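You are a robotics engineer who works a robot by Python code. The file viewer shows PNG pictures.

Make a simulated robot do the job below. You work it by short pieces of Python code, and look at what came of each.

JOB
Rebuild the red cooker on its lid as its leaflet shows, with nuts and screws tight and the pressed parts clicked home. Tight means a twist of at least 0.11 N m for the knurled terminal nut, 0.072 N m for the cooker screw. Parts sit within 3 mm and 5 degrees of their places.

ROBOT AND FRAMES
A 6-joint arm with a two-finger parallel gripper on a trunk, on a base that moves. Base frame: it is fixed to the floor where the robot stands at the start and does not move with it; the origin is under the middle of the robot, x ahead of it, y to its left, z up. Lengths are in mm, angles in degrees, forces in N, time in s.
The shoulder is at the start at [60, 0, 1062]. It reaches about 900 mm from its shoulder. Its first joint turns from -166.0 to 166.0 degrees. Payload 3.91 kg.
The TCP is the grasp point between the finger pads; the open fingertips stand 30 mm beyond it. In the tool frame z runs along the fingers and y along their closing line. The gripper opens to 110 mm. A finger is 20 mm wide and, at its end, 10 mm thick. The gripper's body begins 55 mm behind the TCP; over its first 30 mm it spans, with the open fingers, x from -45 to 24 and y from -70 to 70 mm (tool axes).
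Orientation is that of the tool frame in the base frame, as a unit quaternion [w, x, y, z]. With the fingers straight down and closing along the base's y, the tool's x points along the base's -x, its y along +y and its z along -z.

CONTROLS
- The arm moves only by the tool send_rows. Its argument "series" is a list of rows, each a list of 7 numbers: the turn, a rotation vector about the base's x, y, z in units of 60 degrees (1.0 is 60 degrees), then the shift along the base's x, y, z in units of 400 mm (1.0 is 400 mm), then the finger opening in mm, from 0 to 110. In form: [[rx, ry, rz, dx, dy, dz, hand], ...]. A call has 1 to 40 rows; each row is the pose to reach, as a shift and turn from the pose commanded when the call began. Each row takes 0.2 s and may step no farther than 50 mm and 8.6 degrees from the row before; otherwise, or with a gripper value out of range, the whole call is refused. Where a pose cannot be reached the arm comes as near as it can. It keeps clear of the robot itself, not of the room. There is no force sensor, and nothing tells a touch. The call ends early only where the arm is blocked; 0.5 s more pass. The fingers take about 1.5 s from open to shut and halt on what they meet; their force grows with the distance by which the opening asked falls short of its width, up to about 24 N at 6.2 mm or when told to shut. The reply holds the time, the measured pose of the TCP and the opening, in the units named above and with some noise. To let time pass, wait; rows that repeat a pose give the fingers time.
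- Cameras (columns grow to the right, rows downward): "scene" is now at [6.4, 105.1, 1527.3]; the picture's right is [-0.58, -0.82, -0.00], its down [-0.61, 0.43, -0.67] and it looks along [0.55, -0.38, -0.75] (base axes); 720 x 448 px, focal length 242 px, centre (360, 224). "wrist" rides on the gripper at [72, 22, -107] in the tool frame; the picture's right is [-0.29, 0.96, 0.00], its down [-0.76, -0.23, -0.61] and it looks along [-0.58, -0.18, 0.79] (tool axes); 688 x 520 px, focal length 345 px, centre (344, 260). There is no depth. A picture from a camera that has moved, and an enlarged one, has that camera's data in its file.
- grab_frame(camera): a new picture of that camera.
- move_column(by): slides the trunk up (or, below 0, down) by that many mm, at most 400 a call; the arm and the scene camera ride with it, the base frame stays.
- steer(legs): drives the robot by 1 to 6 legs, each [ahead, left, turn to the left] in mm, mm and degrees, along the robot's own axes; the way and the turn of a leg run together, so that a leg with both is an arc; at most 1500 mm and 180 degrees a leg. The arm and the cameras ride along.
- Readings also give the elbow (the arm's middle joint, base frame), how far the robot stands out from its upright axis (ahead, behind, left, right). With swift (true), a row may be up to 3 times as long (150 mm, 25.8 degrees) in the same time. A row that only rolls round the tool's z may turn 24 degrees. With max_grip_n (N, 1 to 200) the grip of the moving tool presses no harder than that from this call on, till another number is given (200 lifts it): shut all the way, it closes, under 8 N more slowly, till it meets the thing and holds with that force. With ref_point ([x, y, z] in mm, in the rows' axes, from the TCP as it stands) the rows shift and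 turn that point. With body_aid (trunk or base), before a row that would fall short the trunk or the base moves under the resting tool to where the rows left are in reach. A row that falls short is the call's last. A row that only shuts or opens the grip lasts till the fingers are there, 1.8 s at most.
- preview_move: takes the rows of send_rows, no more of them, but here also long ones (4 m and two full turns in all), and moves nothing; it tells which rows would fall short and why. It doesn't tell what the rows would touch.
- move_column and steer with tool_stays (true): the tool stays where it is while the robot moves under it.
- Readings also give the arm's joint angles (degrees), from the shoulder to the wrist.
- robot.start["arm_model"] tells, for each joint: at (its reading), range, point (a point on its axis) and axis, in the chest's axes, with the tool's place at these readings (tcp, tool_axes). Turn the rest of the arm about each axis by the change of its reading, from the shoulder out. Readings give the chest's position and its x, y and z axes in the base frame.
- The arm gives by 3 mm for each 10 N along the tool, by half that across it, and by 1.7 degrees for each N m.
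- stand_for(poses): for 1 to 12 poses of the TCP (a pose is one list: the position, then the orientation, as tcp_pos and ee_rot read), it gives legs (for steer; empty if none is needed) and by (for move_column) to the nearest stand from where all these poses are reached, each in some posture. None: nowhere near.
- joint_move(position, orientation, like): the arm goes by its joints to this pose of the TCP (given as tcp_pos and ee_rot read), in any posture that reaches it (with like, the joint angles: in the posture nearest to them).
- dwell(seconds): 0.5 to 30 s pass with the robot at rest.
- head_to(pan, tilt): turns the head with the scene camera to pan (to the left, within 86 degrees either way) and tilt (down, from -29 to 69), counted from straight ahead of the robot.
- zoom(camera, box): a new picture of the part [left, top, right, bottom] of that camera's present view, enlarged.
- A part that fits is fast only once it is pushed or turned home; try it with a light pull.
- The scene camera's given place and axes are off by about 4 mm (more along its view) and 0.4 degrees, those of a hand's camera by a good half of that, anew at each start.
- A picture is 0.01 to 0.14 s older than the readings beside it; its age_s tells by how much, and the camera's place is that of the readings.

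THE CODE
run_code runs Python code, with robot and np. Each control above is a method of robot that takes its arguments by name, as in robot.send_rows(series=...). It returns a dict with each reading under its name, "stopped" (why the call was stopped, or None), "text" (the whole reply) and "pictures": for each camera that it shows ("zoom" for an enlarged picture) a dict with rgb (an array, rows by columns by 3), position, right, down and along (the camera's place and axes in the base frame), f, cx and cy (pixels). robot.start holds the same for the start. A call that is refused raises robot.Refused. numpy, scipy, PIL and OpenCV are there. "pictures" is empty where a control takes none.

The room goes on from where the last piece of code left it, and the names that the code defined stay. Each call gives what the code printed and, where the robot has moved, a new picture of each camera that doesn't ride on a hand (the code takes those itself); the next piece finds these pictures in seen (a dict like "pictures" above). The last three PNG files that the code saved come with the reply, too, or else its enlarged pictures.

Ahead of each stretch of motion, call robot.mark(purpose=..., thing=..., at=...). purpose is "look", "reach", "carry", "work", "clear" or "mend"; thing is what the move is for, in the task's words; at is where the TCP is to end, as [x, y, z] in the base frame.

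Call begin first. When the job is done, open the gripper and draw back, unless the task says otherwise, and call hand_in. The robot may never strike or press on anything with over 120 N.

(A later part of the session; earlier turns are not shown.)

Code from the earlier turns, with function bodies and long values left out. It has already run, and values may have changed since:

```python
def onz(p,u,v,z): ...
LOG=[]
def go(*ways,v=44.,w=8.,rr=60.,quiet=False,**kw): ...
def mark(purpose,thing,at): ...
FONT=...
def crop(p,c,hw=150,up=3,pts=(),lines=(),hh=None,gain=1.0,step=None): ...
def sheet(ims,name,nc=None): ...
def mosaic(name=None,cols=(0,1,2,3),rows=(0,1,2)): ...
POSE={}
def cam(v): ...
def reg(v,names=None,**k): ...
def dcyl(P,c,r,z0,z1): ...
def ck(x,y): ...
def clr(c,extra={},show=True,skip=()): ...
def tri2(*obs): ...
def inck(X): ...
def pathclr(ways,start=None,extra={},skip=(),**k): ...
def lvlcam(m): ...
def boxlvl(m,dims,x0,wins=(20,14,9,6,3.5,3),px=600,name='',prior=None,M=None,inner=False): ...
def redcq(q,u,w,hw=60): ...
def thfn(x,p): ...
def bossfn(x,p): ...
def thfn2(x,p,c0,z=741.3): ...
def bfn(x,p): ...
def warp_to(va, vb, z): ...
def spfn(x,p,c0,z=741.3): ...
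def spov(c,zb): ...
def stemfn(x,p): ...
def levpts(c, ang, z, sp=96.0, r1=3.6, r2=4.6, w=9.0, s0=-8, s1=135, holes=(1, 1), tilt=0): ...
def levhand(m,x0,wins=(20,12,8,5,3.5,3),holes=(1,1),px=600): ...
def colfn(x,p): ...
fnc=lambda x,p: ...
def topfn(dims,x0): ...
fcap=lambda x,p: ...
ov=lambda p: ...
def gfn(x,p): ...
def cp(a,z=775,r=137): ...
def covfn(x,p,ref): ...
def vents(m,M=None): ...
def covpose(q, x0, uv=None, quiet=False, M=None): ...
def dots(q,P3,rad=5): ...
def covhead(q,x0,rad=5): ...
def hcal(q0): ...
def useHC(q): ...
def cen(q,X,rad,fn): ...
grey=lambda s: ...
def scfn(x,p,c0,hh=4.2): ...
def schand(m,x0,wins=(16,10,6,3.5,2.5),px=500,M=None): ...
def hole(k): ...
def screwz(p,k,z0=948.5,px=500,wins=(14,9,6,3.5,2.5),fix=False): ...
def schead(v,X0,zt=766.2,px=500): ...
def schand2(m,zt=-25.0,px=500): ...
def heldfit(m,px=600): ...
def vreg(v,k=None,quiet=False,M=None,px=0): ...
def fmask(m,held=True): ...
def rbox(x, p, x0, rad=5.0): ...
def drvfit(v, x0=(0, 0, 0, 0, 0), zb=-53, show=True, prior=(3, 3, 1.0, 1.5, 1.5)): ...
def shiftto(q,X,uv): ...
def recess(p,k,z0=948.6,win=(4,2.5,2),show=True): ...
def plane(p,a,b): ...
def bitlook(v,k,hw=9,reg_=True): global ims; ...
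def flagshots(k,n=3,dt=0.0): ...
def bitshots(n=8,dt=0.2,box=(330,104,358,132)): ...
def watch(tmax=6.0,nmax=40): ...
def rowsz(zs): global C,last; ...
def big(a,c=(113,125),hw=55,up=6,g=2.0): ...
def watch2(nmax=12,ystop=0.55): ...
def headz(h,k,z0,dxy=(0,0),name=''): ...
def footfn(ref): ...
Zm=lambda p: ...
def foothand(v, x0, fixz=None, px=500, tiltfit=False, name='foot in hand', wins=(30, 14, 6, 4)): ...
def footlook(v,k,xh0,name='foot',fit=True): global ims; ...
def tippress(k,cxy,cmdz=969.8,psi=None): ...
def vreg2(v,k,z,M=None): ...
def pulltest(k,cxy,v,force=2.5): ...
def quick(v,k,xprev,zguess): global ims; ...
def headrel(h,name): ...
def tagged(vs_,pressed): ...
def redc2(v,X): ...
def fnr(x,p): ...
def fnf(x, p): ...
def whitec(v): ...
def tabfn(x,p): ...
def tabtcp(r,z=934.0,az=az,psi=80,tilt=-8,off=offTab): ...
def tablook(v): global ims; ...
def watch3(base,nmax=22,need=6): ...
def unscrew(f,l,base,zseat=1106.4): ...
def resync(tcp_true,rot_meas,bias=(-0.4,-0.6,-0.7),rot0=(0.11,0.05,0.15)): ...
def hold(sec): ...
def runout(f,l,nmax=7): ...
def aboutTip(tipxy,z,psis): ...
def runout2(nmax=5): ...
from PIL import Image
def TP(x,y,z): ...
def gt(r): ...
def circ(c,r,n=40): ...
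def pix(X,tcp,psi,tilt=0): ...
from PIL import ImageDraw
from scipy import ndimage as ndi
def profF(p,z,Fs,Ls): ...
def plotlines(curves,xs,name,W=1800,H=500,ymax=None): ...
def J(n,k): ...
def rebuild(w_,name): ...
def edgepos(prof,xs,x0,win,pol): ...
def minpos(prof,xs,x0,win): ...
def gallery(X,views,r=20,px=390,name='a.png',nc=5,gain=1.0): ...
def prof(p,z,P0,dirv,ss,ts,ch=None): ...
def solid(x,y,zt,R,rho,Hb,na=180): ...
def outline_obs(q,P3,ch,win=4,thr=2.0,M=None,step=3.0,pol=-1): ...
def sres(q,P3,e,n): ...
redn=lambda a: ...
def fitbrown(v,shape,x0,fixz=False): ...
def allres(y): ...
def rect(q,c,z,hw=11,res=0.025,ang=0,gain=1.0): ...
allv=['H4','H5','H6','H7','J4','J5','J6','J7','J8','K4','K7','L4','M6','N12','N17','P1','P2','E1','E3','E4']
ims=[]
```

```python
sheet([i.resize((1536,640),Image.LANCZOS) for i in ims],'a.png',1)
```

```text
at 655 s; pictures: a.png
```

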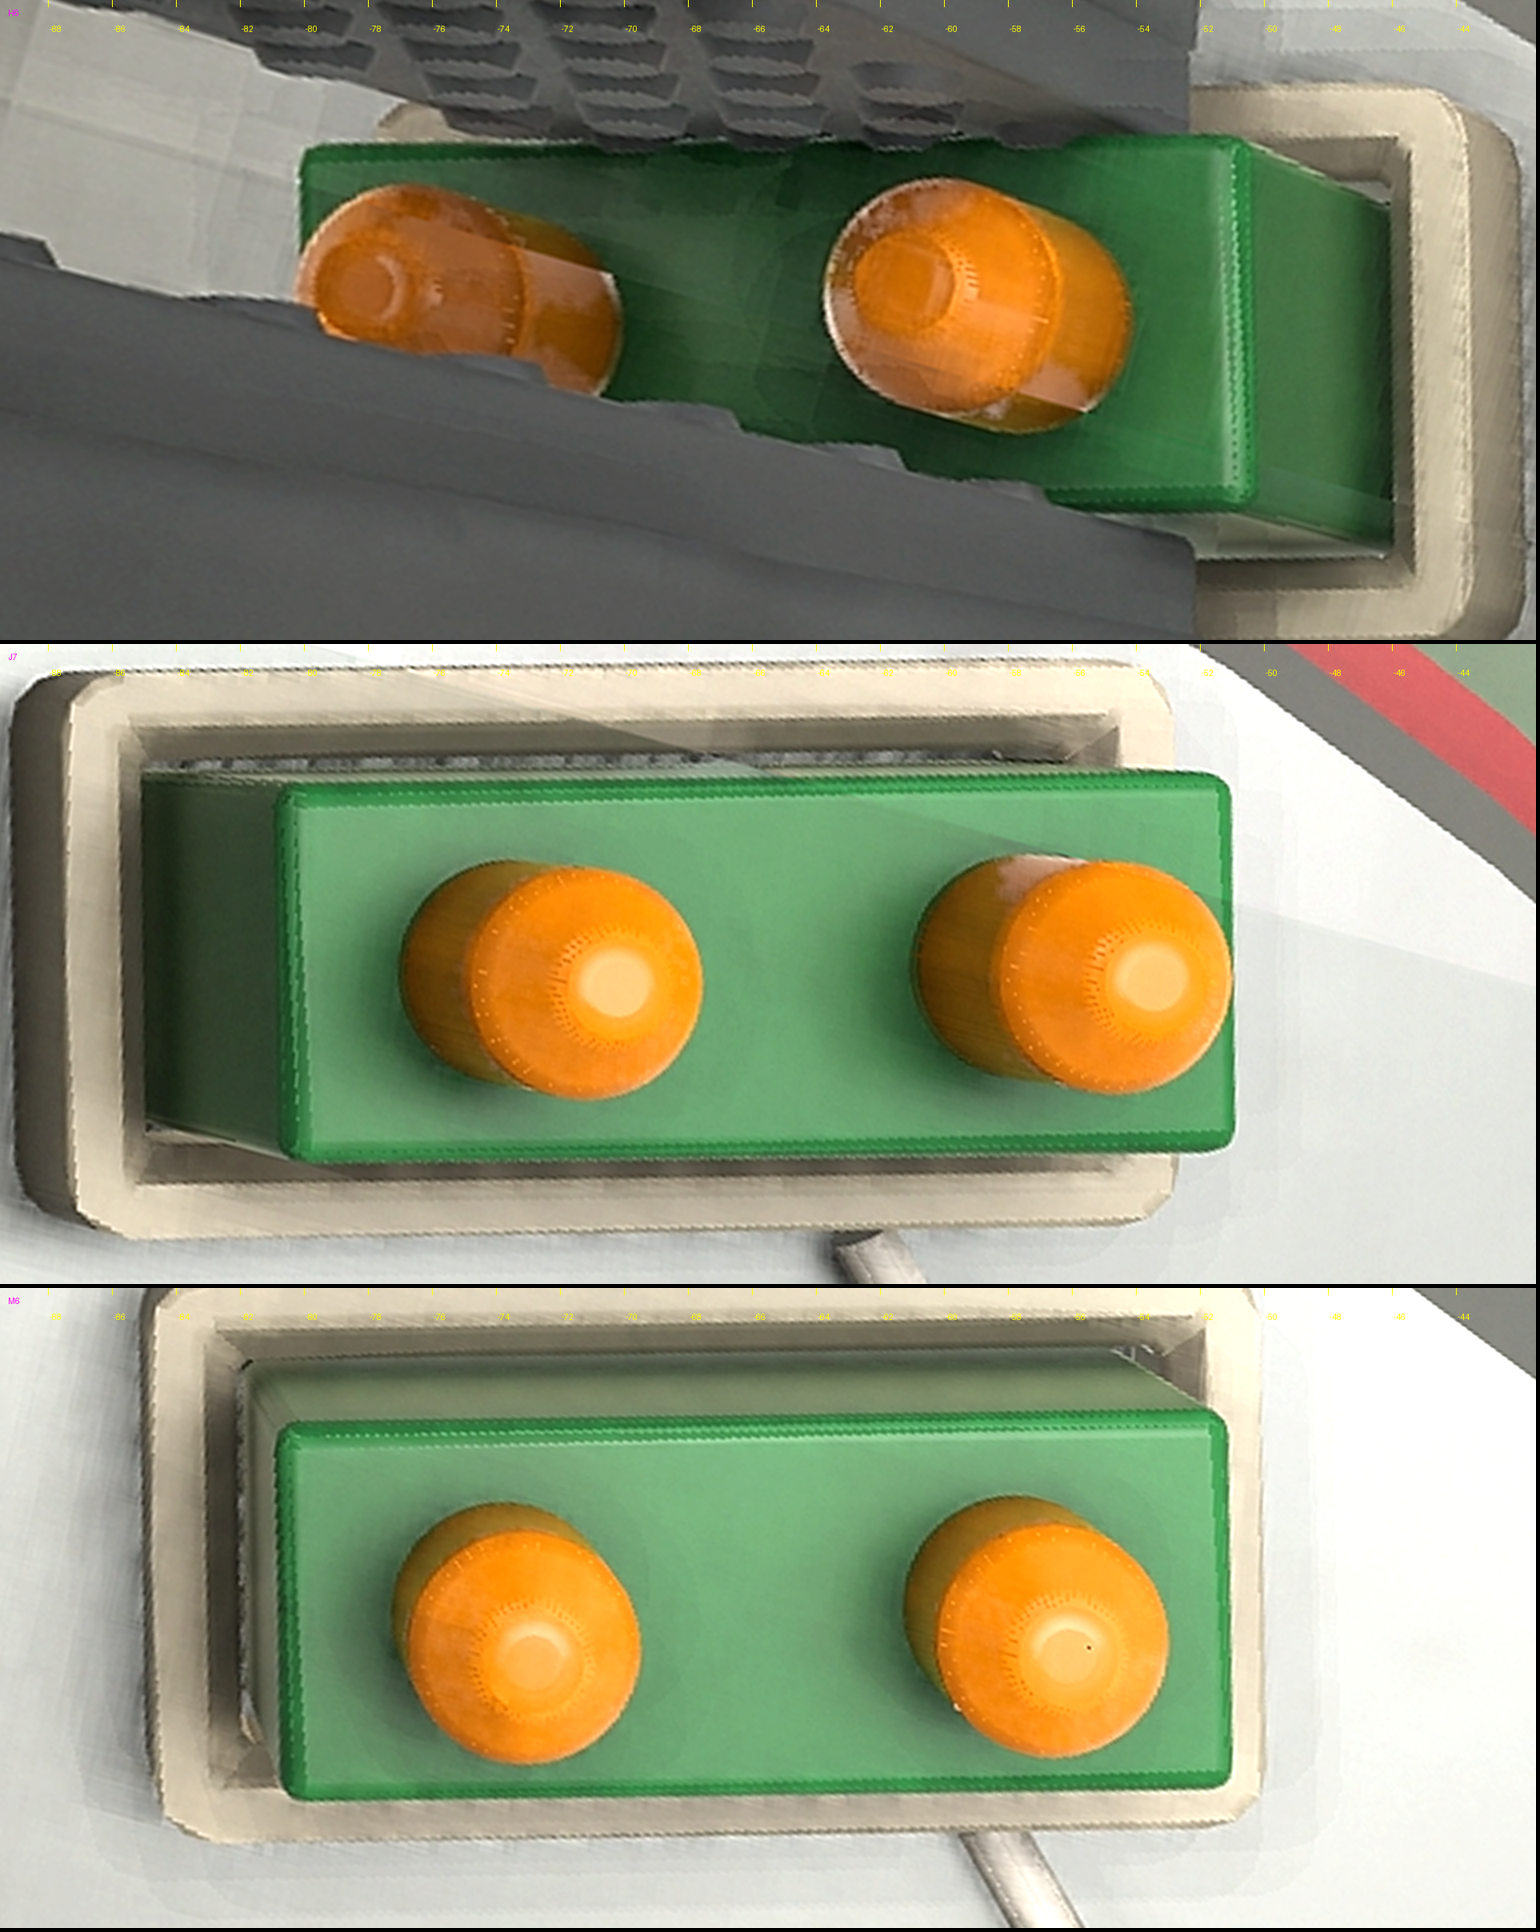

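```python
yaw=np.radians(0.85); dL=np.array([-np.sin(yaw),np.cos(yaw)]); dF=np.array([np.cos(yaw),np.sin(yaw)])
Bc=np.array([575.5,-65.5]); ss=np.arange(-22,22,0.02)
def P1d(v,z,d,ts,ch=None): return prof(cam(v),z,Bc,d,ss,ts,ch)
# prof's n = (-d1,d0): for dL n=-F, for dF n=+L
cur=[P1d(v,885.9,dL,np.arange(-3,3.1,0.5)) for v in ('H6','J7','M6','N12')]
cur2=[P1d(v,895.4,dL,np.arange(3.9,4.8,0.2)) for v in ('H6','J7','M6','N12')]
cur3=[P1d(v,885.9,dL,np.arange(5.8,6.8,0.2)) for v in ('H6','J7','M6','N12')]
sheet([plotlines(cur,ss,''),plotlines(cur2,ss,''),plotlines(cur3,ss,'')],'a.png',1)
```

```text
at 655 s; pictures: a.png
```

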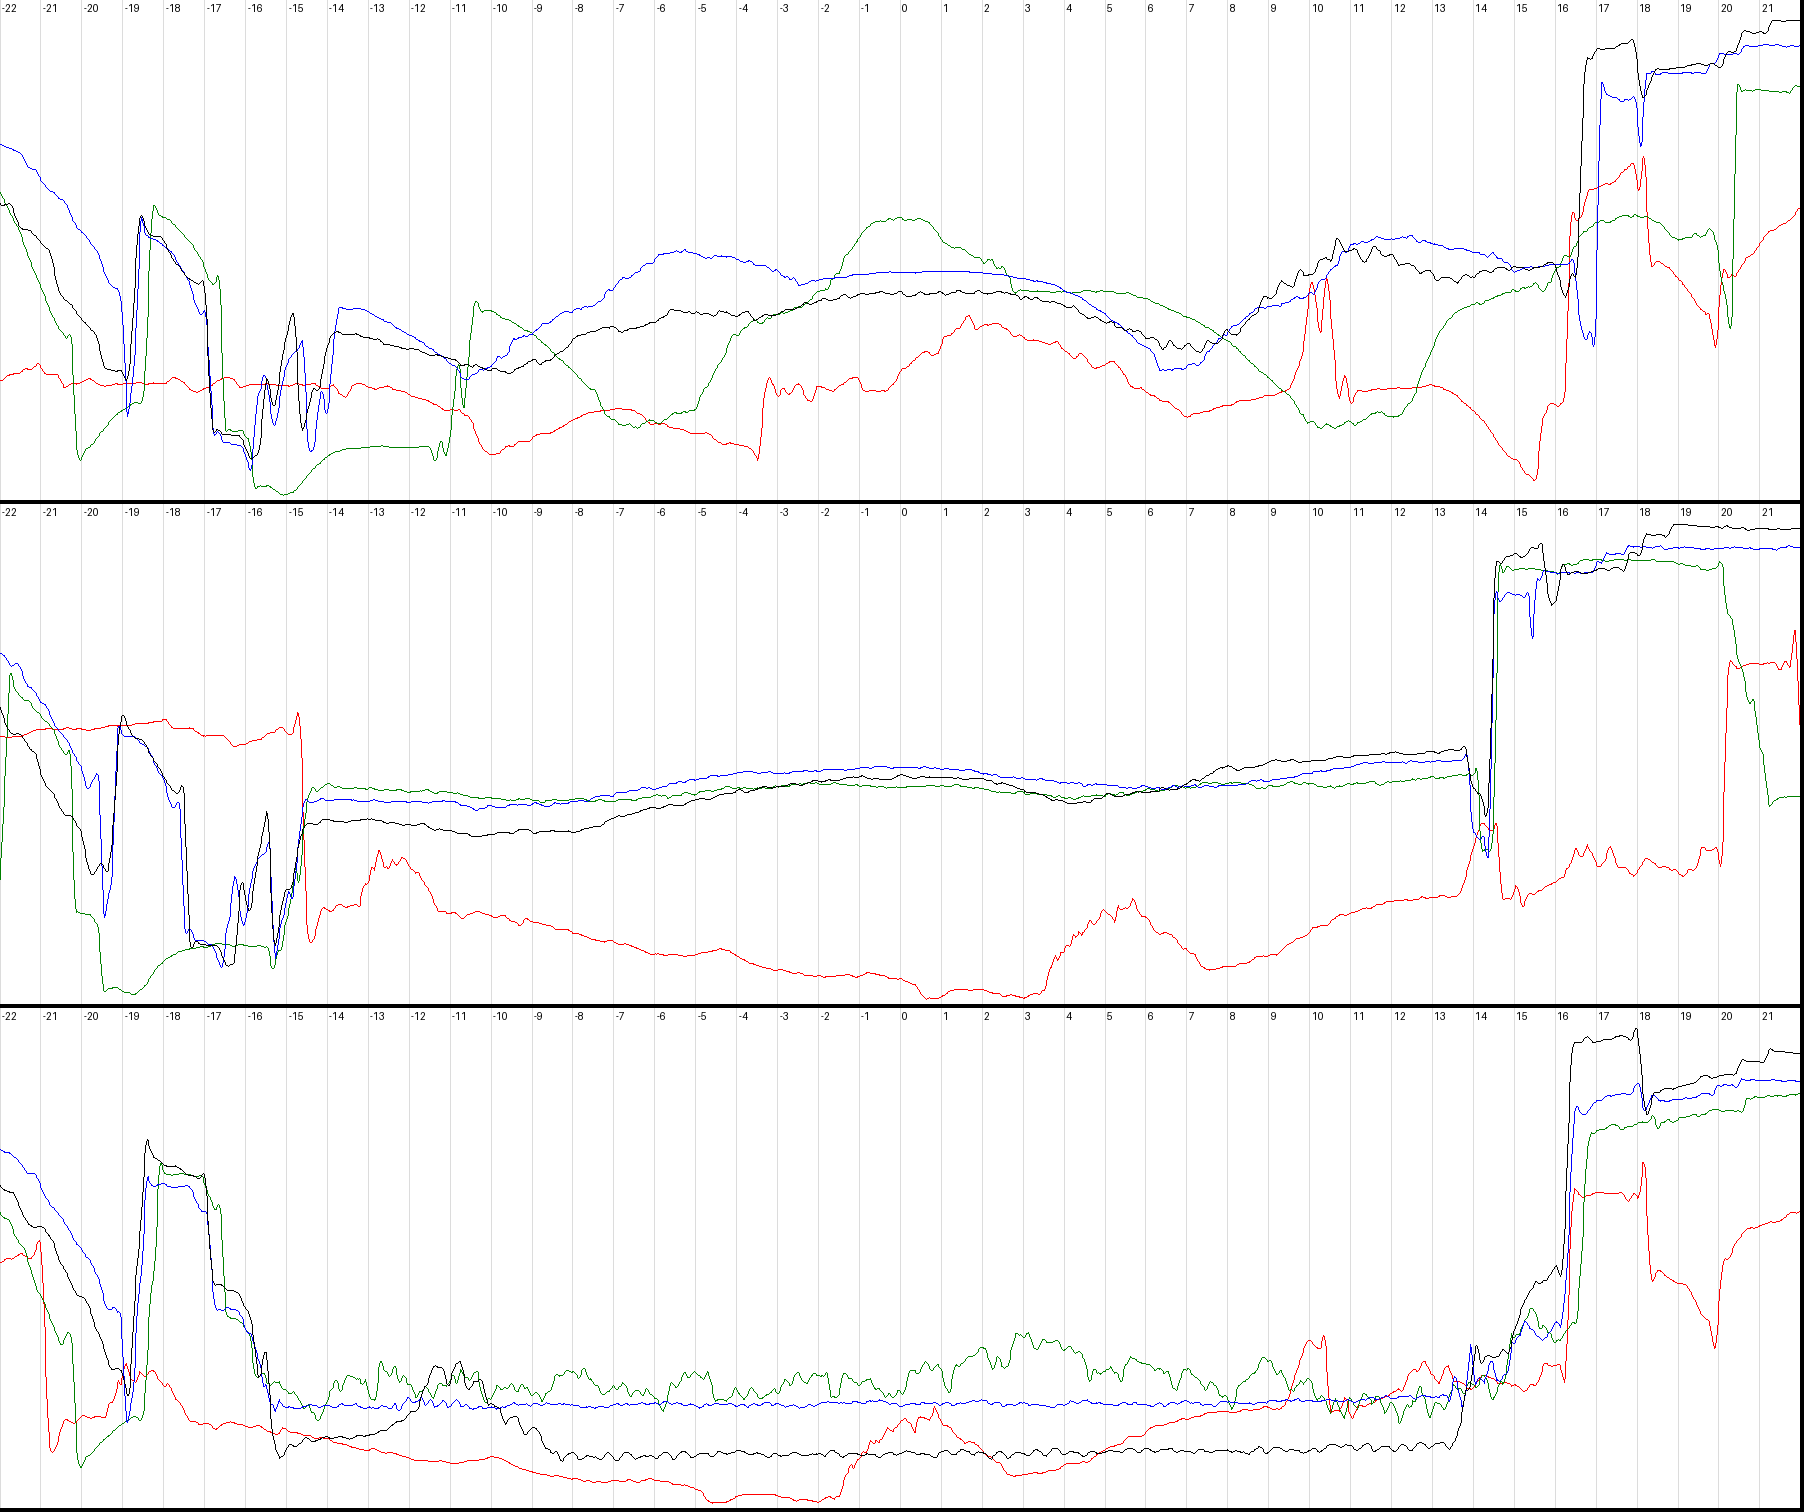

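```python
ss=np.arange(-18,26,0.02)
cur=[];cur2=[]
for v in ('H4','H5','H6','H7'):
    z=895.18+POSE[v][0][2]-POSE['H7'][0][2]; c=Bc+(POSE[v][0][:2]-POSE['H7'][0][:2])
    cur.append(prof(cam(v),z,c,dL,ss,np.arange(-3.5,-1,0.25))); cur2.append(prof(cam(v),z,c,dL,ss,np.arange(3.9,4.8,0.2)))
    print(v,z,cam(v)['position']-np.r_[c,z])
m=ss>12
cur3=[prof(cam(v),885.9,Bc,dL,ss,np.arange(-3,3,0.25)) for v in ('H4','H5','H6','H7')]
sheet([plotlines([c[m] for c in cur],ss[m],''),plotlines([c[m] for c in cur3],ss[m],''),plotlines([c[ss<-4] for c in cur2],ss[ss<-4],'')],'a.png',1)
```

```text
H4 916.4540514799461 [ 20.23  73.64 131.9 ]
H5 897.5389969396989 [ 20.9   73.45 131.9 ]
H6 895.0316029452016 [ 21.17  73.27 131.98]
H7 895.18 [ 21.27  73.36 131.89]
at 655 s; pictures: a.png
```

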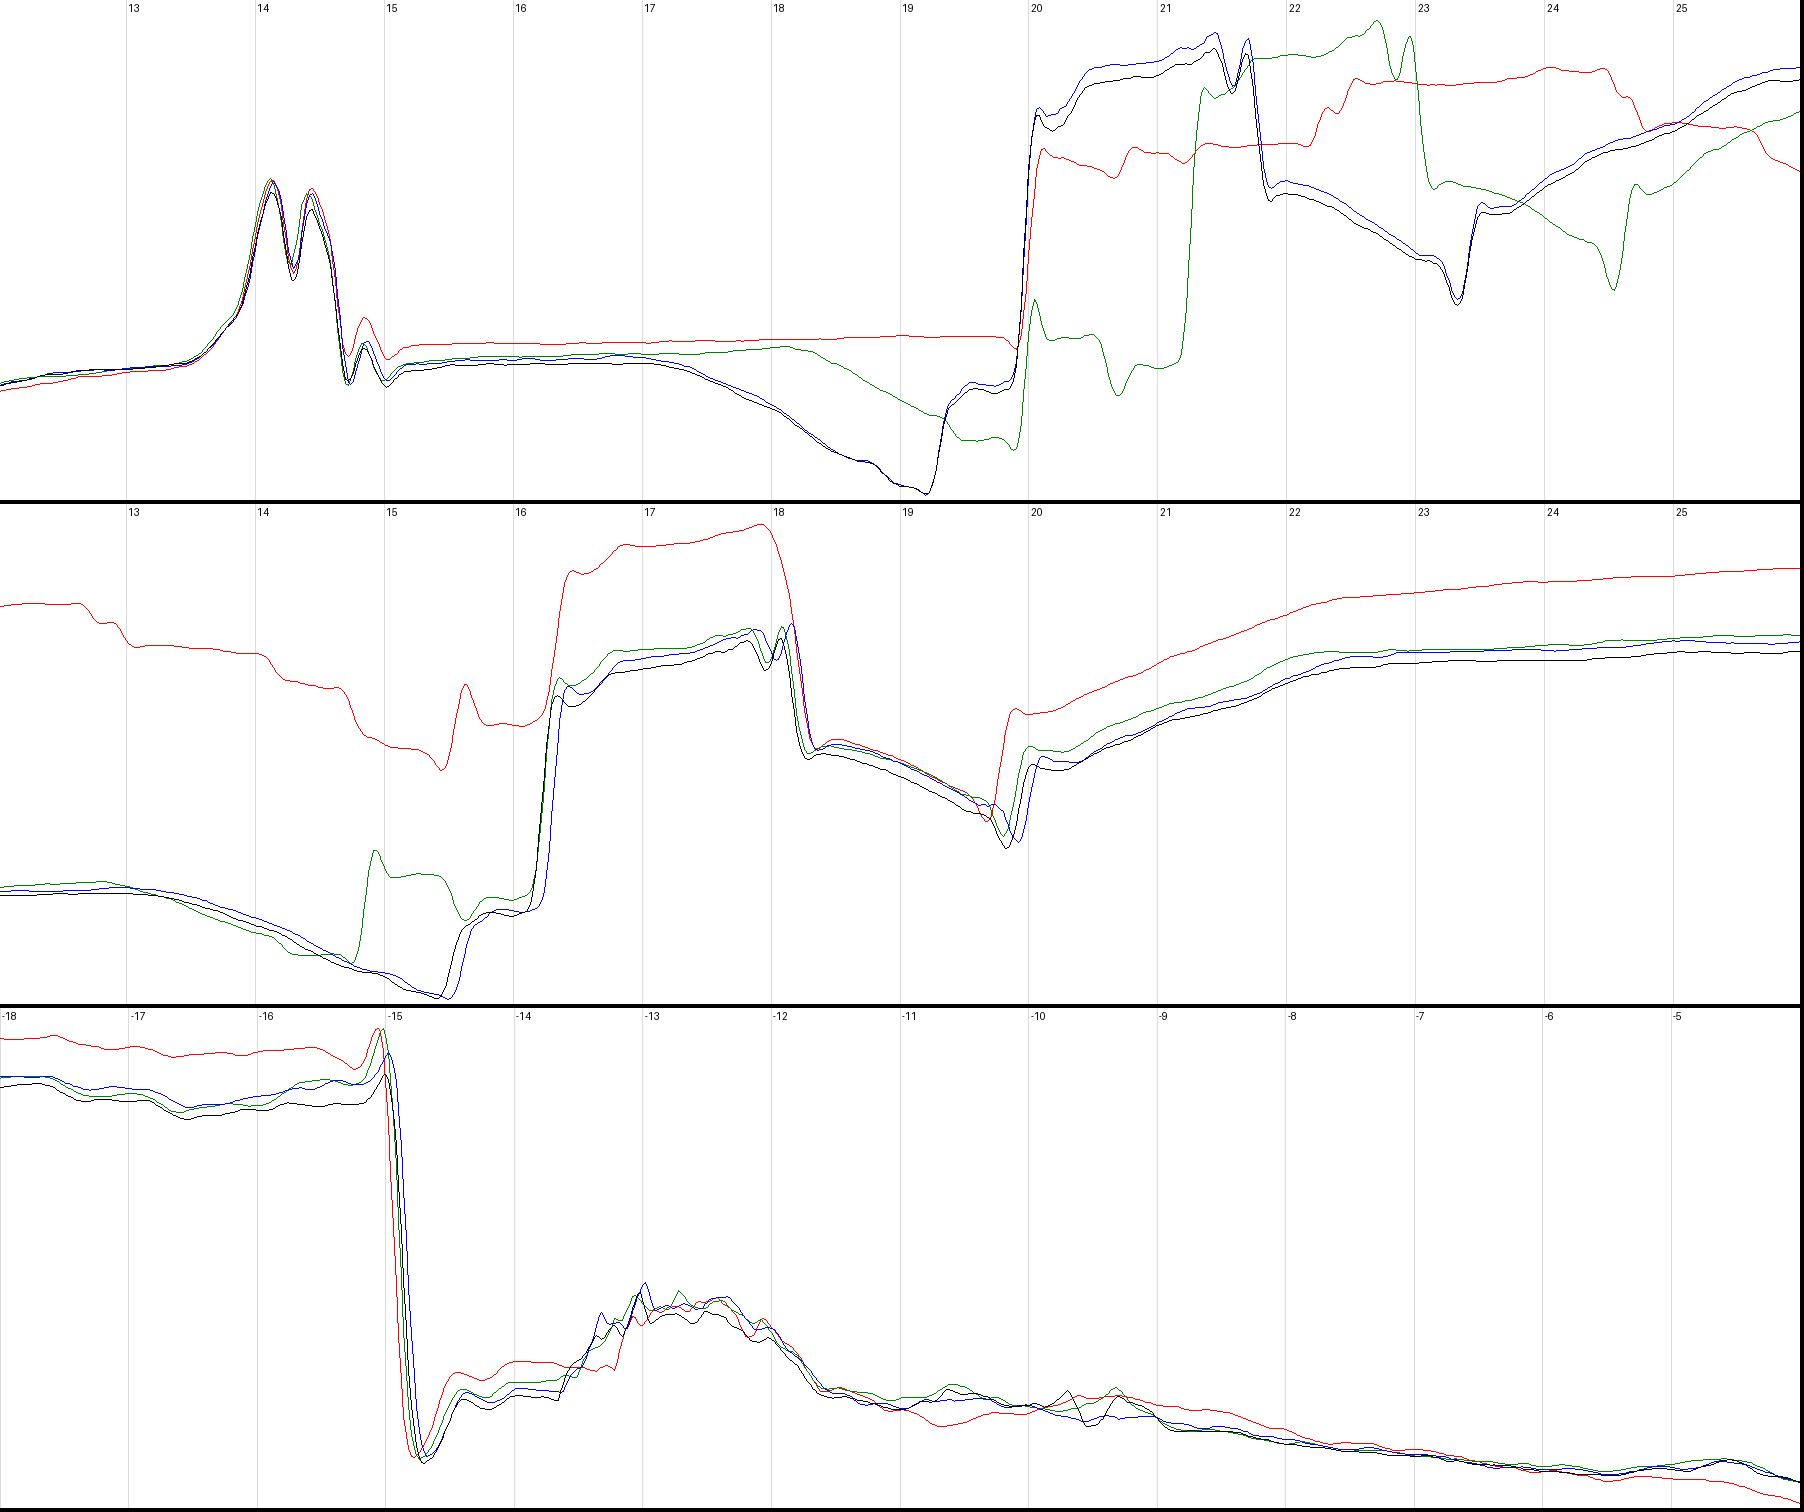

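```python
for i in range(248,295):
    l=LOG[i]; print(i,np.round(l[0][[0,1,2,3,4,6]],1),np.round(l[1],1),l[3],l[5])
print()
for i in range(186,203):
    l=LOG[i]; print(i,np.round(l[0][[0,1,2,3,4,6]],1),np.round(l[1],1),l[3],l[5])
```

```text
248 [ 615.5  -18.1 1118.    90.8    0.    30. ] [ 617.5  -17.6 1116.6] 42.0 471.1
249 [ 615.3  -18.1 1102.    90.8    0.    30. ] [ 616.9  -18.1 1105.6] 42.0 472.6
250 [ 615.3  -18.1 1106.5   90.8    0.    30. ] [ 616.7  -18.  1105.8] 42.0 474.0
251 [ 781.9 -111.3 1121.8   90.8    0.    30. ] [ 783.  -110.6 1119.9] 42.0 476.7
252 [ 782.3 -110.9 1102.    90.8    0.    30. ] [ 783.2 -110.7 1106.6] 42.0 480.9
253 [ 782.3 -110.9 1106.8   90.8    0.    30. ] [ 783.4 -111.1 1106.9] 42.0 483.1
254 [ 647.1 -325.4  989.5   90.8    0.5   30. ] [ 649.6 -326.2  990.9] 42.0 486.8
255 [ 647.2 -325.   912.3   90.8    0.5   30. ] [ 647.1 -325.4  912.1] 42.0 489.1
256 [ 647.2 -325.   912.3   90.8    0.5   54. ] [ 647.1 -324.8  912.6] 53.9 489.8
257 [ 985.5 -605.1  807.   153.    -7.    38. ] [ 986.7 -603.6  806.1] 39.0 494.5
258 [ 986.9 -604.9  774.6  153.    -7.    38. ] [ 987.7 -604.8  774.5] 39.0 495.7
259 [ 986.9 -604.9  774.6  153.    -7.    12. ] [ 987.6 -605.1  774.7] 22.9 496.5
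260 [ 616.  -209.4  991.3  153.    -7.    12. ] [ 616.3 -210.9  991.3] 22.9 501.5
261 [ 616.8 -208.8  979.8  153.    -7.    12. ] [ 616.3 -208.8  978.6] 22.9 502.5
262 [ 617.4 -208.8  972.3  153.    -7.    12. ] [ 617.3 -209.8  973.2] 22.9 503.8
263 [ 617.2 -208.7  963.3  153.    -7.    12. ] [ 616.8 -209.   971.2] 22.9 505.2
264 [ 617.3 -208.8  971.5  153.    -7.    12. ] [ 616.8 -209.   971.2] 22.9 506.2
265 [ 617.3 -208.8  971.5  153.    -7.    12. ] [ 616.8 -209.2  971.3] 23.6 506.7
266 [ 617.3 -208.8  978.   153.    -7.    12. ] [ 617.5 -210.2  978.1] 23.7 508.0
267 [ 617.3 -208.8  978.   153.    -7.    12. ] [ 617.6 -210.   977.7] 23.0 508.8
268 [ 617.  -208.8  980.   153.    -7.    12. ] [ 617.3 -207.9  980.4] 23.0 510.0
269 [ 617.1 -209.6  971.   153.    -7.    12. ] [ 618.1 -209.9  973.8] 23.0 511.4
270 [ 617.1 -209.6  971.   153.    -7.    31. ] [ 616.3 -209.5  970.3] 31.1 512.0
271 [ 619.1 -210.4  991.   153.     0.    31. ] [ 619.  -211.   992.6] 30.7 513.1
272 [ 619.1 -210.4  991.   153.     0.     0. ] [ 619.2 -210.3  992.3] 0.0 513.9
273 [ 619.1 -210.4  969.8  153.     0.     0. ] [ 620.4 -211.7  983.6] 0.0 515.7
274 [ 619.1 -210.4  989.   153.     0.     0. ] [ 620.9 -209.5  989.9] 0.0 516.8
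275 [ 619.1 -210.4  989.   153.     0.    31. ] [ 618.4 -211.6  988.4] 31.0 517.6
276 [ 619.1 -210.4  973.5  153.     0.    31. ] [ 619.1 -211.   973.1] 31.0 519.0
277 [ 619.1 -210.4  973.5  153.     0.    12. ] [ 619.  -211.2  972.8] 23.3 520.4
278 [ 619.1 -210.4  979.5  153.     0.    12. ] [ 619.9 -210.9  979.4] 23.4 521.5
279 [ 619.1 -210.4  979.5  153.     0.    12. ] [ 619.9 -211.4  979.2] 22.8 522.1
280 [ 619.2 -210.5  979.3  153.     0.    12. ] [ 620.3 -211.3  979.3] 22.8 523.6
281 [ 618.6 -210.   966.8  153.     0.    12. ] [ 618.9 -210.4  974. ] 22.8 525.1
282 [ 618.6 -210.   974.1  153.     0.    12. ] [ 618.9 -210.3  974. ] 22.8 526.0
283 [ 618.6 -210.   975.   153.     0.    12. ] [ 618.9 -210.3  974. ] 22.8 526.4
284 [ 618.6 -210.   975.9  153.     0.    12. ] [ 619.  -210.3  974. ] 22.8 526.8
285 [ 618.6 -210.   973.2  153.     0.    12. ] [ 619.  -210.7  975.6] 22.8 527.4
286 [ 618.6 -210.   973.2  153.     0.    36. ] [ 620.2 -210.7  973.2] 36.0 528.0
287 [ 618.6 -210.  1030.   153.     0.    36. ] [ 619.5 -210.4 1029.2] 36.0 529.4
288 [ 618.5 -210.1  975.2  153.     0.    33. ] [ 619.  -210.8  974.3] 32.8 531.1
289 [ 618.5 -210.1  975.2  153.     0.     0. ] [ 619.1 -210.4  974.8] 23.0 531.6
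290 [ 618.5 -210.1  967.2  153.     0.     0. ] [ 618.4 -209.9  973.6] 23.0 532.7
291 [ 618.5 -210.1  974.3  153.     0.     0. ] [ 618.4 -209.9  973.6] 23.0 533.7
292 [ 618.5 -210.1  975.   153.     0.     0. ] [ 618.5 -210.   973.6] 23.0 535.1
293 [ 780. -470.  774.  153.    0.    0.] [ 782.1 -470.7  773.9] 23.0 540.4
294 [ 780. -470.  774.  153.    0.   36.] [ 781.5 -470.5  773.7] 35.8 541.0

186 [ 576.8 -115.6  957.   180.7    0.     0. ] [ 576.4 -116.6  957.4] 14.8 359.7
187 [ 576.8 -115.6  945.   180.7    0.     0. ] [ 578.  -116.5  950.3] 15.2 361.1
188 [ 576.8 -115.6  950.8  180.7    0.     0. ] [ 578.  -116.5  950.3] 15.0 361.8
189 [ 576.8 -115.6  950.8  180.7    0.     0. ] [ 578.2 -116.4  950.2] 15.5 362.3
190 [ 576.8 -115.6  954.   180.7    0.     0. ] [ 579.  -114.7  955.9] 15.7 363.7
191 [ 576.4 -115.8  970.   180.7    0.    22. ] [ 576.1 -115.6  970.5] 21.7 364.9
192 [ 576.5 -115.8  961.   180.7    0.     0. ] [ 577.  -116.5  963.8] 0.0 365.9
193 [ 576.5 -115.8  950.7  180.7    0.     0. ] [ 576.8 -116.2  963.6] 0.0 367.0
194 [ 576.6 -115.7  954.   180.7    0.    22. ] [ 577.9 -117.3  954.4] 22.0 368.2
195 [ 576.6 -115.7  954.   180.7    0.     0. ] [ 578.  -117.2  954.2] 16.0 369.0
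196 [ 576.6 -115.7  957.   180.7    0.     0. ] [ 576.2 -116.6  956.5] 16.2 370.0
197 [ 576.6 -115.7  960.   180.7    0.     0. ] [ 578.2 -115.9  958.2] 16.2 371.0
198 [ 576.6 -115.7  975.   180.7    0.    22. ] [ 576.5 -118.2  974.2] 21.8 371.8
199 [ 672.6 -114.5  958.   180.7    0.     0. ] [ 673.5 -115.1  958.5] 0.0 373.5
200 [ 672.6 -114.5  946.   180.7    0.     0. ] [ 672.6 -114.6  957.5] 0.0 374.6
201 [ 672.6 -114.5  943.   180.7    0.     0. ] [ 672.6 -114.6  957.5] 0.0 375.1
202 [ 668. -526.  900.  225.    0.   60.] [ 669.9 -527.   899.8] 59.2 379.1
at 655 s; pictures: none, as the robot has not moved
```

```python
mark('mend','microswitch (pressed part), press home',[577,-165.8,925])
go(dict(f=662,l=-210,z=980,g=6,v=30),dict(f=590,l=-172,z=980,g=10,v=40),dict(f=577,l=-165.6,z=948,v=16),rr=22)
NM2=['postR','postL','well','deck','boss']
mosaic('E7'); reg('E7',names=NM2)
```

```text
t 656.4 cmd [ 577.  -165.6  948.   180.5    0.     0.    10. ] | err [-2.58 -0.3  -0.3 ] rot [-0.17  0.2  -0.43] | w 9.0 | j [-27.2, 12.1, 0.0, 126.3, -0.1, 41.8, 27.5] | trunk 88.0 | stop None
E7 tcp [ 574.56 -164.09  948.41] true-cmd [-2.44  1.51  0.41] rot [-0.16  0.11 -0.26] sd [0.21 0.29 0.32] | well 38/40 0.2 deck 50/50 0.3
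at 656 s; pictures: scene, r.png
```

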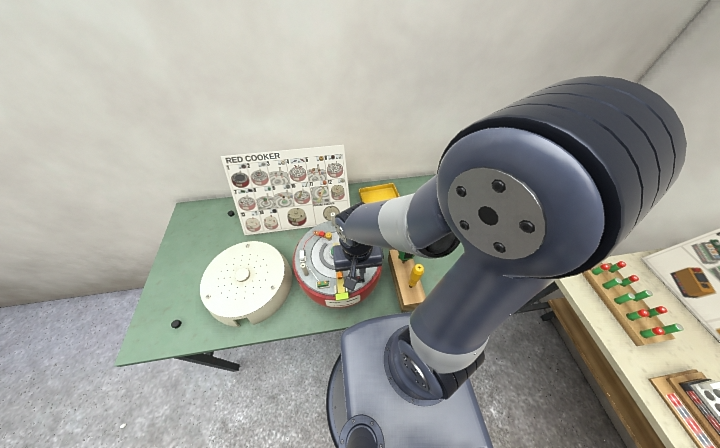

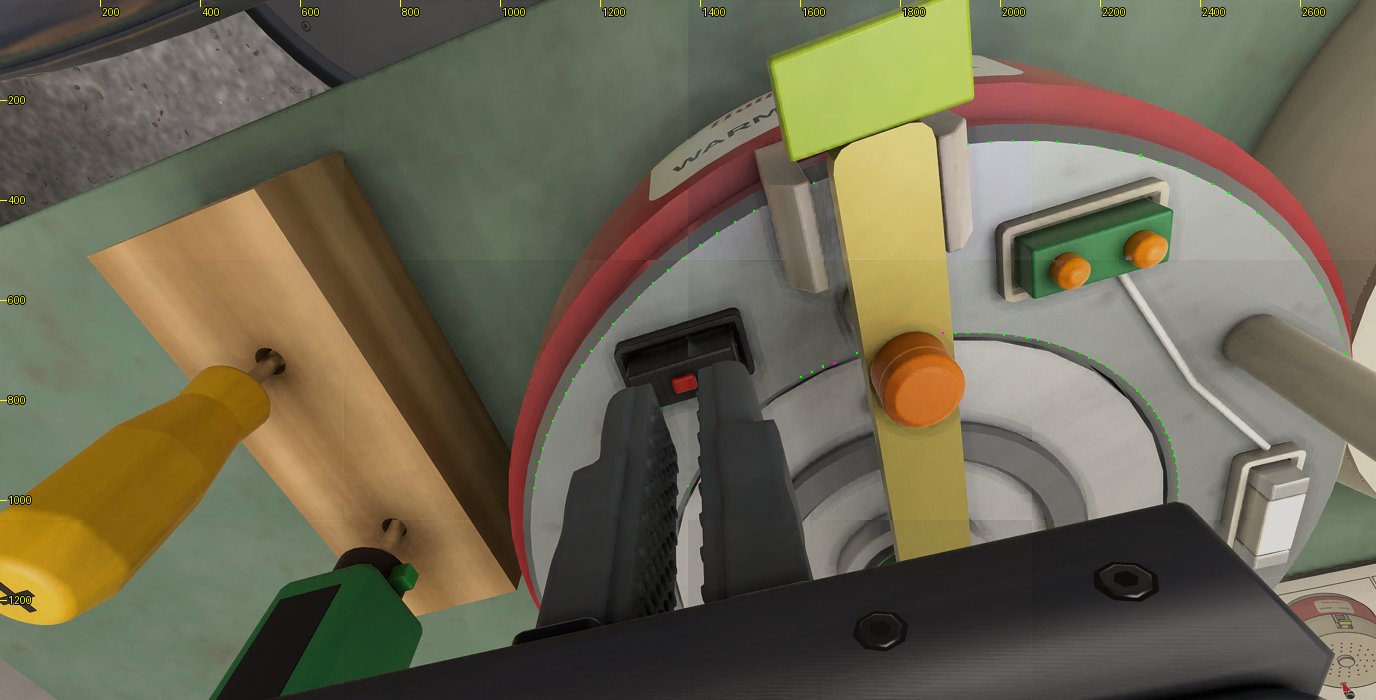

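```python
go(dict(f=577.3,l=-165.9,z=932,g=13.2,v=7))
mosaic('E8'); reg('E8',names=NM2,draw=None)
q=cam('E8'); print('button',np.round(onz(q,*redc2('E8',[577,-165.8,898.5]),898.5),2) if False else '')
ims=[crop(cam(v),[572,-165.8,893],hw=190,up=2,step=100,gain=1.6,pts=[[577,-165.8,898.5]]) for v in ('E7','E8')]
sheet(ims,'a.png')
```

```text
t 657.5 cmd [ 577.3 -165.9  932.   180.5    0.     0.    13.2] | err [-0.36 -1.19  0.3 ] rot [-0.17  0.2  -0.43] | w 12.6 | j [-26.8, 15.2, 0.0, 127.0, -0.1, 38.0, 27.1] | trunk 88.0 | stop None
E8 tcp [ 575.89 -165.35  932.03] true-cmd [-1.41  0.55  0.03] rot [-0.18  0.15 -0.29] sd [0.19 0.27 0.32] | well 41/44 0.2 deck 40/40 0.3
button
at 658 s; pictures: scene, a.png
```

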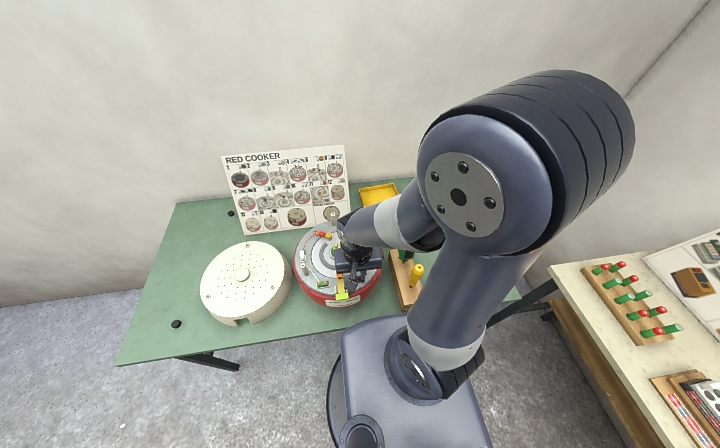

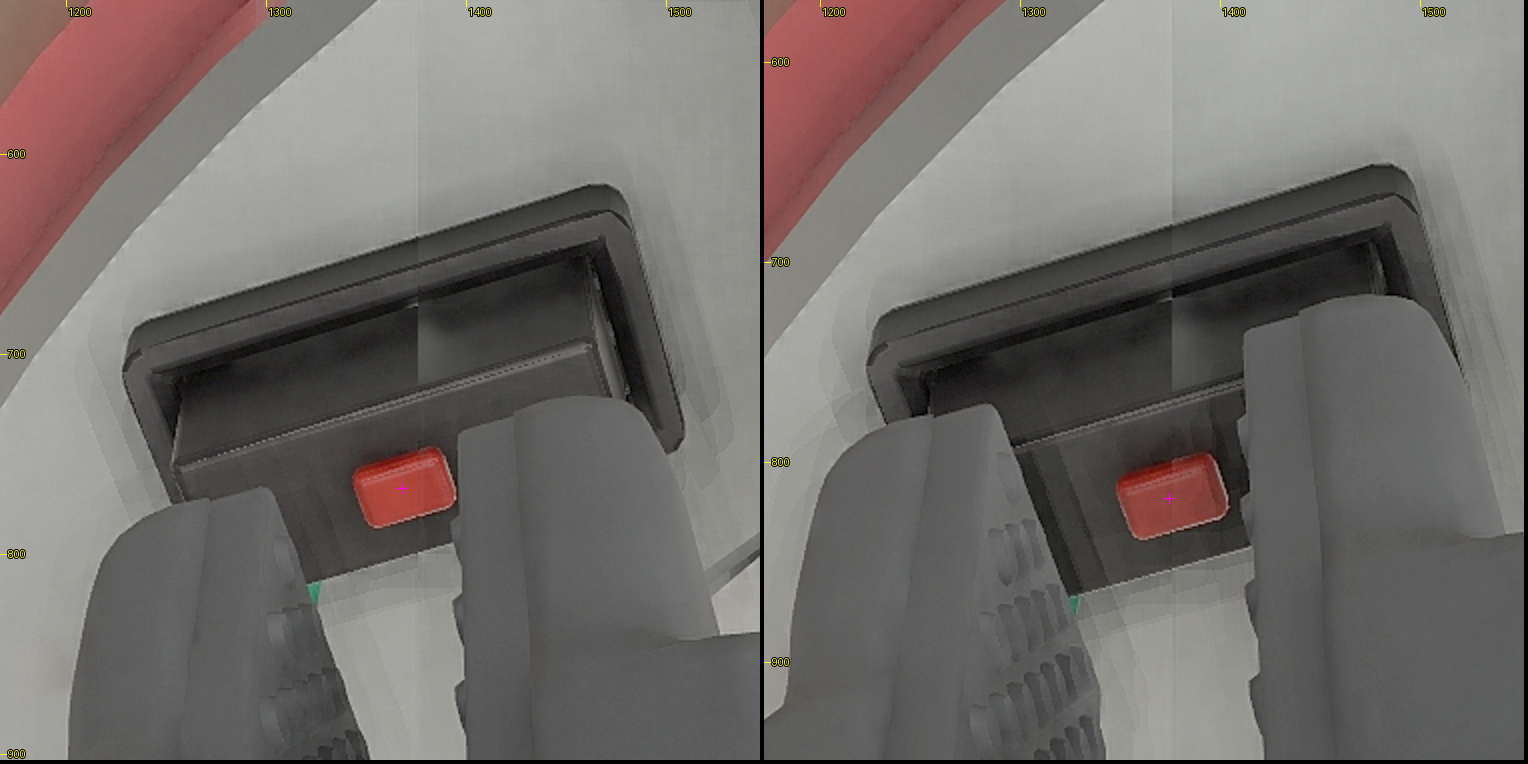

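```python
go(dict(f=577.8,l=-166.0,z=918.2,v=2.5))
mosaic('E9'); reg('E9',names=NM2,draw=None)
go(dict(z=933,v=6),dict(z=948,f=576,l=-164.5,v=12))
mosaic('E10'); reg('E10',names=NM2,draw=None)
ims=[crop(cam(v),[572,-165.8,893],hw=160,up=2,step=100,gain=1.6,pts=[[577,-165.8,898.5]]) for v in ('E7','E9','E10')]
sheet(ims,'a.png')
ss=np.arange(-14,9,0.02)
sheet([plotlines([prof(cam(v),z,[577,-165.8],dF,ss,np.arange(-1.5,1.6,0.25)) for v in ('E7','E8','E9','E10')],ss,'') for z in (885.9,897)],'b.png',1)
```

```text
t 659.3 cmd [ 577.8 -166.   918.2  180.5    0.     0.    13.2] | err [-1.27 -0.73  8.  ] rot [-0.14  0.08 -0.43] | w 12.6 | j [-26.5, 16.6, 0.0, 127.2, -0.1, 36.3, 26.9] | trunk 88.0 | stop None
E9 tcp [ 577.01 -165.95  926.21] true-cmd [-0.79  0.05  8.01] rot [-0.11  0.04 -0.28] sd [0.18 0.26 0.31] | well 36/37 0.2 deck 35/35 0.5
t 660.8 cmd [ 576.  -164.5  948.   180.5    0.     0.    13.2] | err [ 0.7  -0.13  1.1 ] rot [-0.17  0.2  -0.43] | w 12.6 | j [-27.2, 12.2, 0.0, 125.9, -0.1, 42.1, 27.5] | trunk 88.0 | stop None
E10 tcp [ 575.93 -163.49  948.88] true-cmd [-0.07  1.01  0.88] rot [-0.18  0.14 -0.28] sd [0.21 0.28 0.31] | well 47/47 0.2 deck 48/48 0.3
at 661 s; pictures: scene, a.png, b.png
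```

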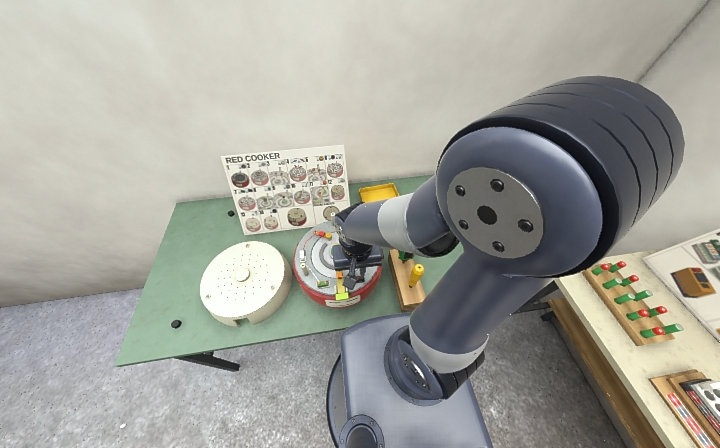

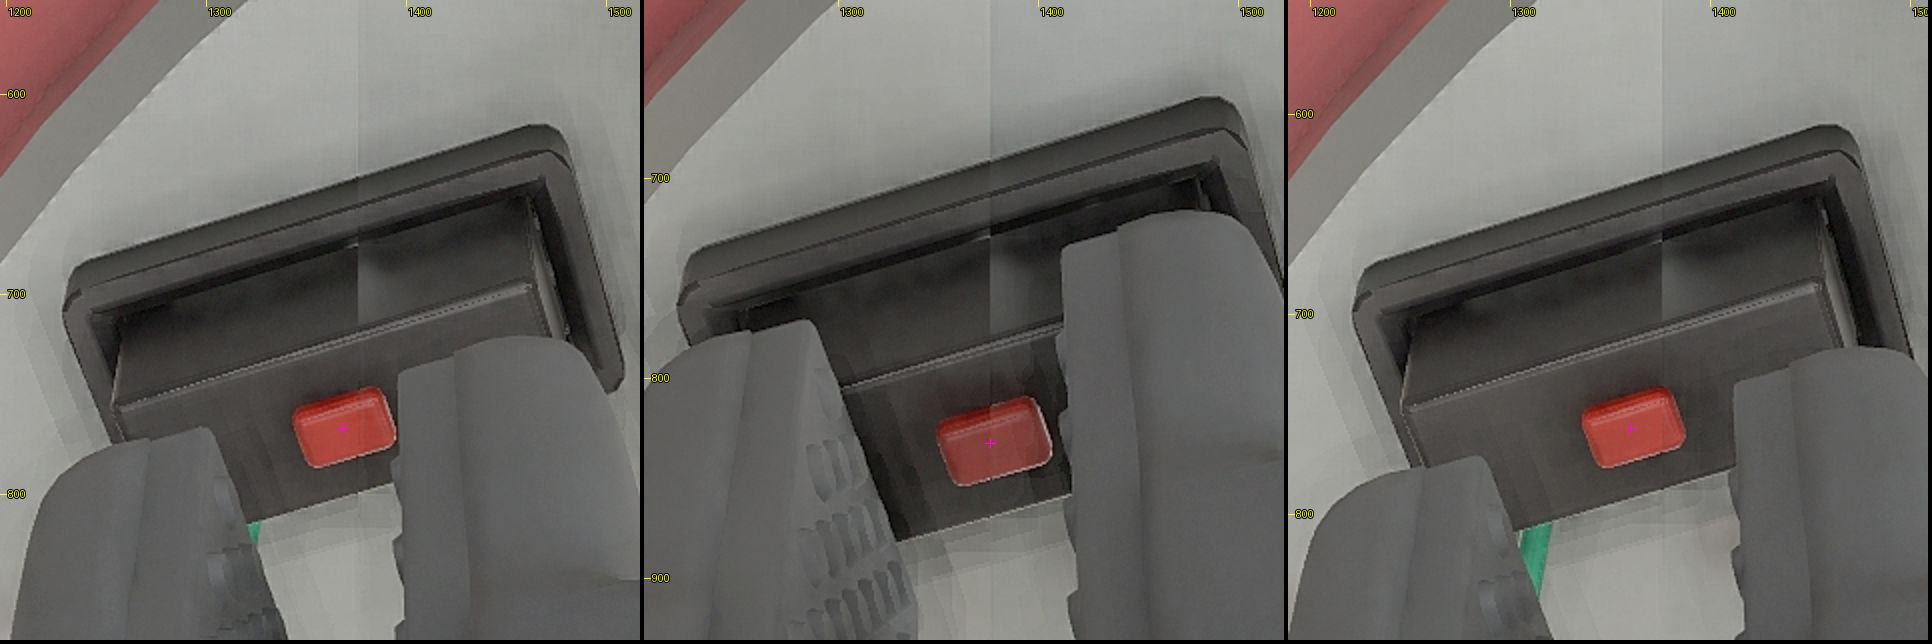

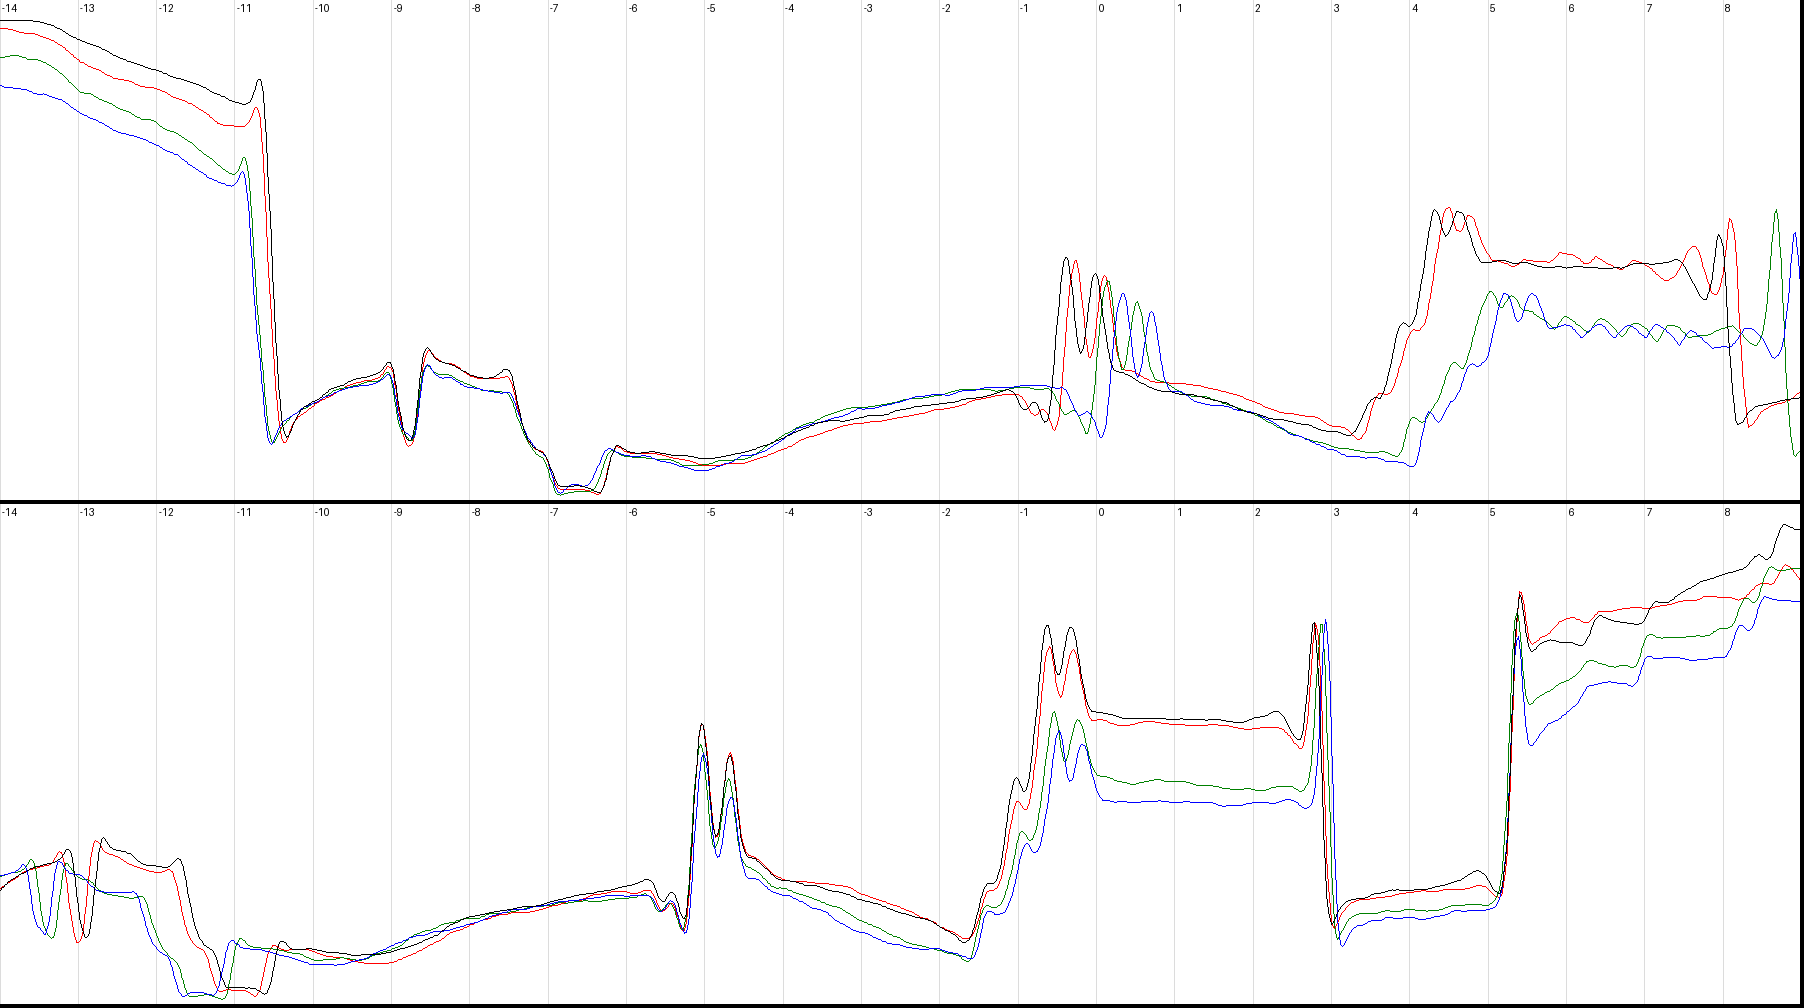

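```python
ss=np.arange(-12,12,0.02)
vs=('J7','J8','M6','E10')
a=[plotlines([prof(cam(v),z,[577,-165.8],dF,ss,np.arange(5,9,0.25)) for v in vs],ss,'') for z in (885.9,897)]
ss2=np.arange(-20,12,0.02)
a+=[plotlines([prof(cam(v),897,[577,-165.8],dL,ss2,np.arange(-1.2,0.5,0.25)) for v in vs],ss2,'')]
sheet(a,'b.png',1)
ims=[]
for v in vs:
    im=Image.fromarray(rect(cam(v),(577,-165.8),897,hw=20,res=0.042,gain=1.8)[200:750]); ImageDraw.Draw(im).text((10,10),v,fill=(255,0,255),font=FONT); ims.append(im); print(v,cam(v)['position']-[577,-165.8,897])
sheet(ims,'a.png',2)
```

```text
J7 [-11.97  21.44 150.22]
J8 [-11.91  21.57 150.26]
M6 [-34.56  71.14 156.04]
E10 [-72.79  24.17 160.68]
at 661 s; pictures: b.png, a.png
```

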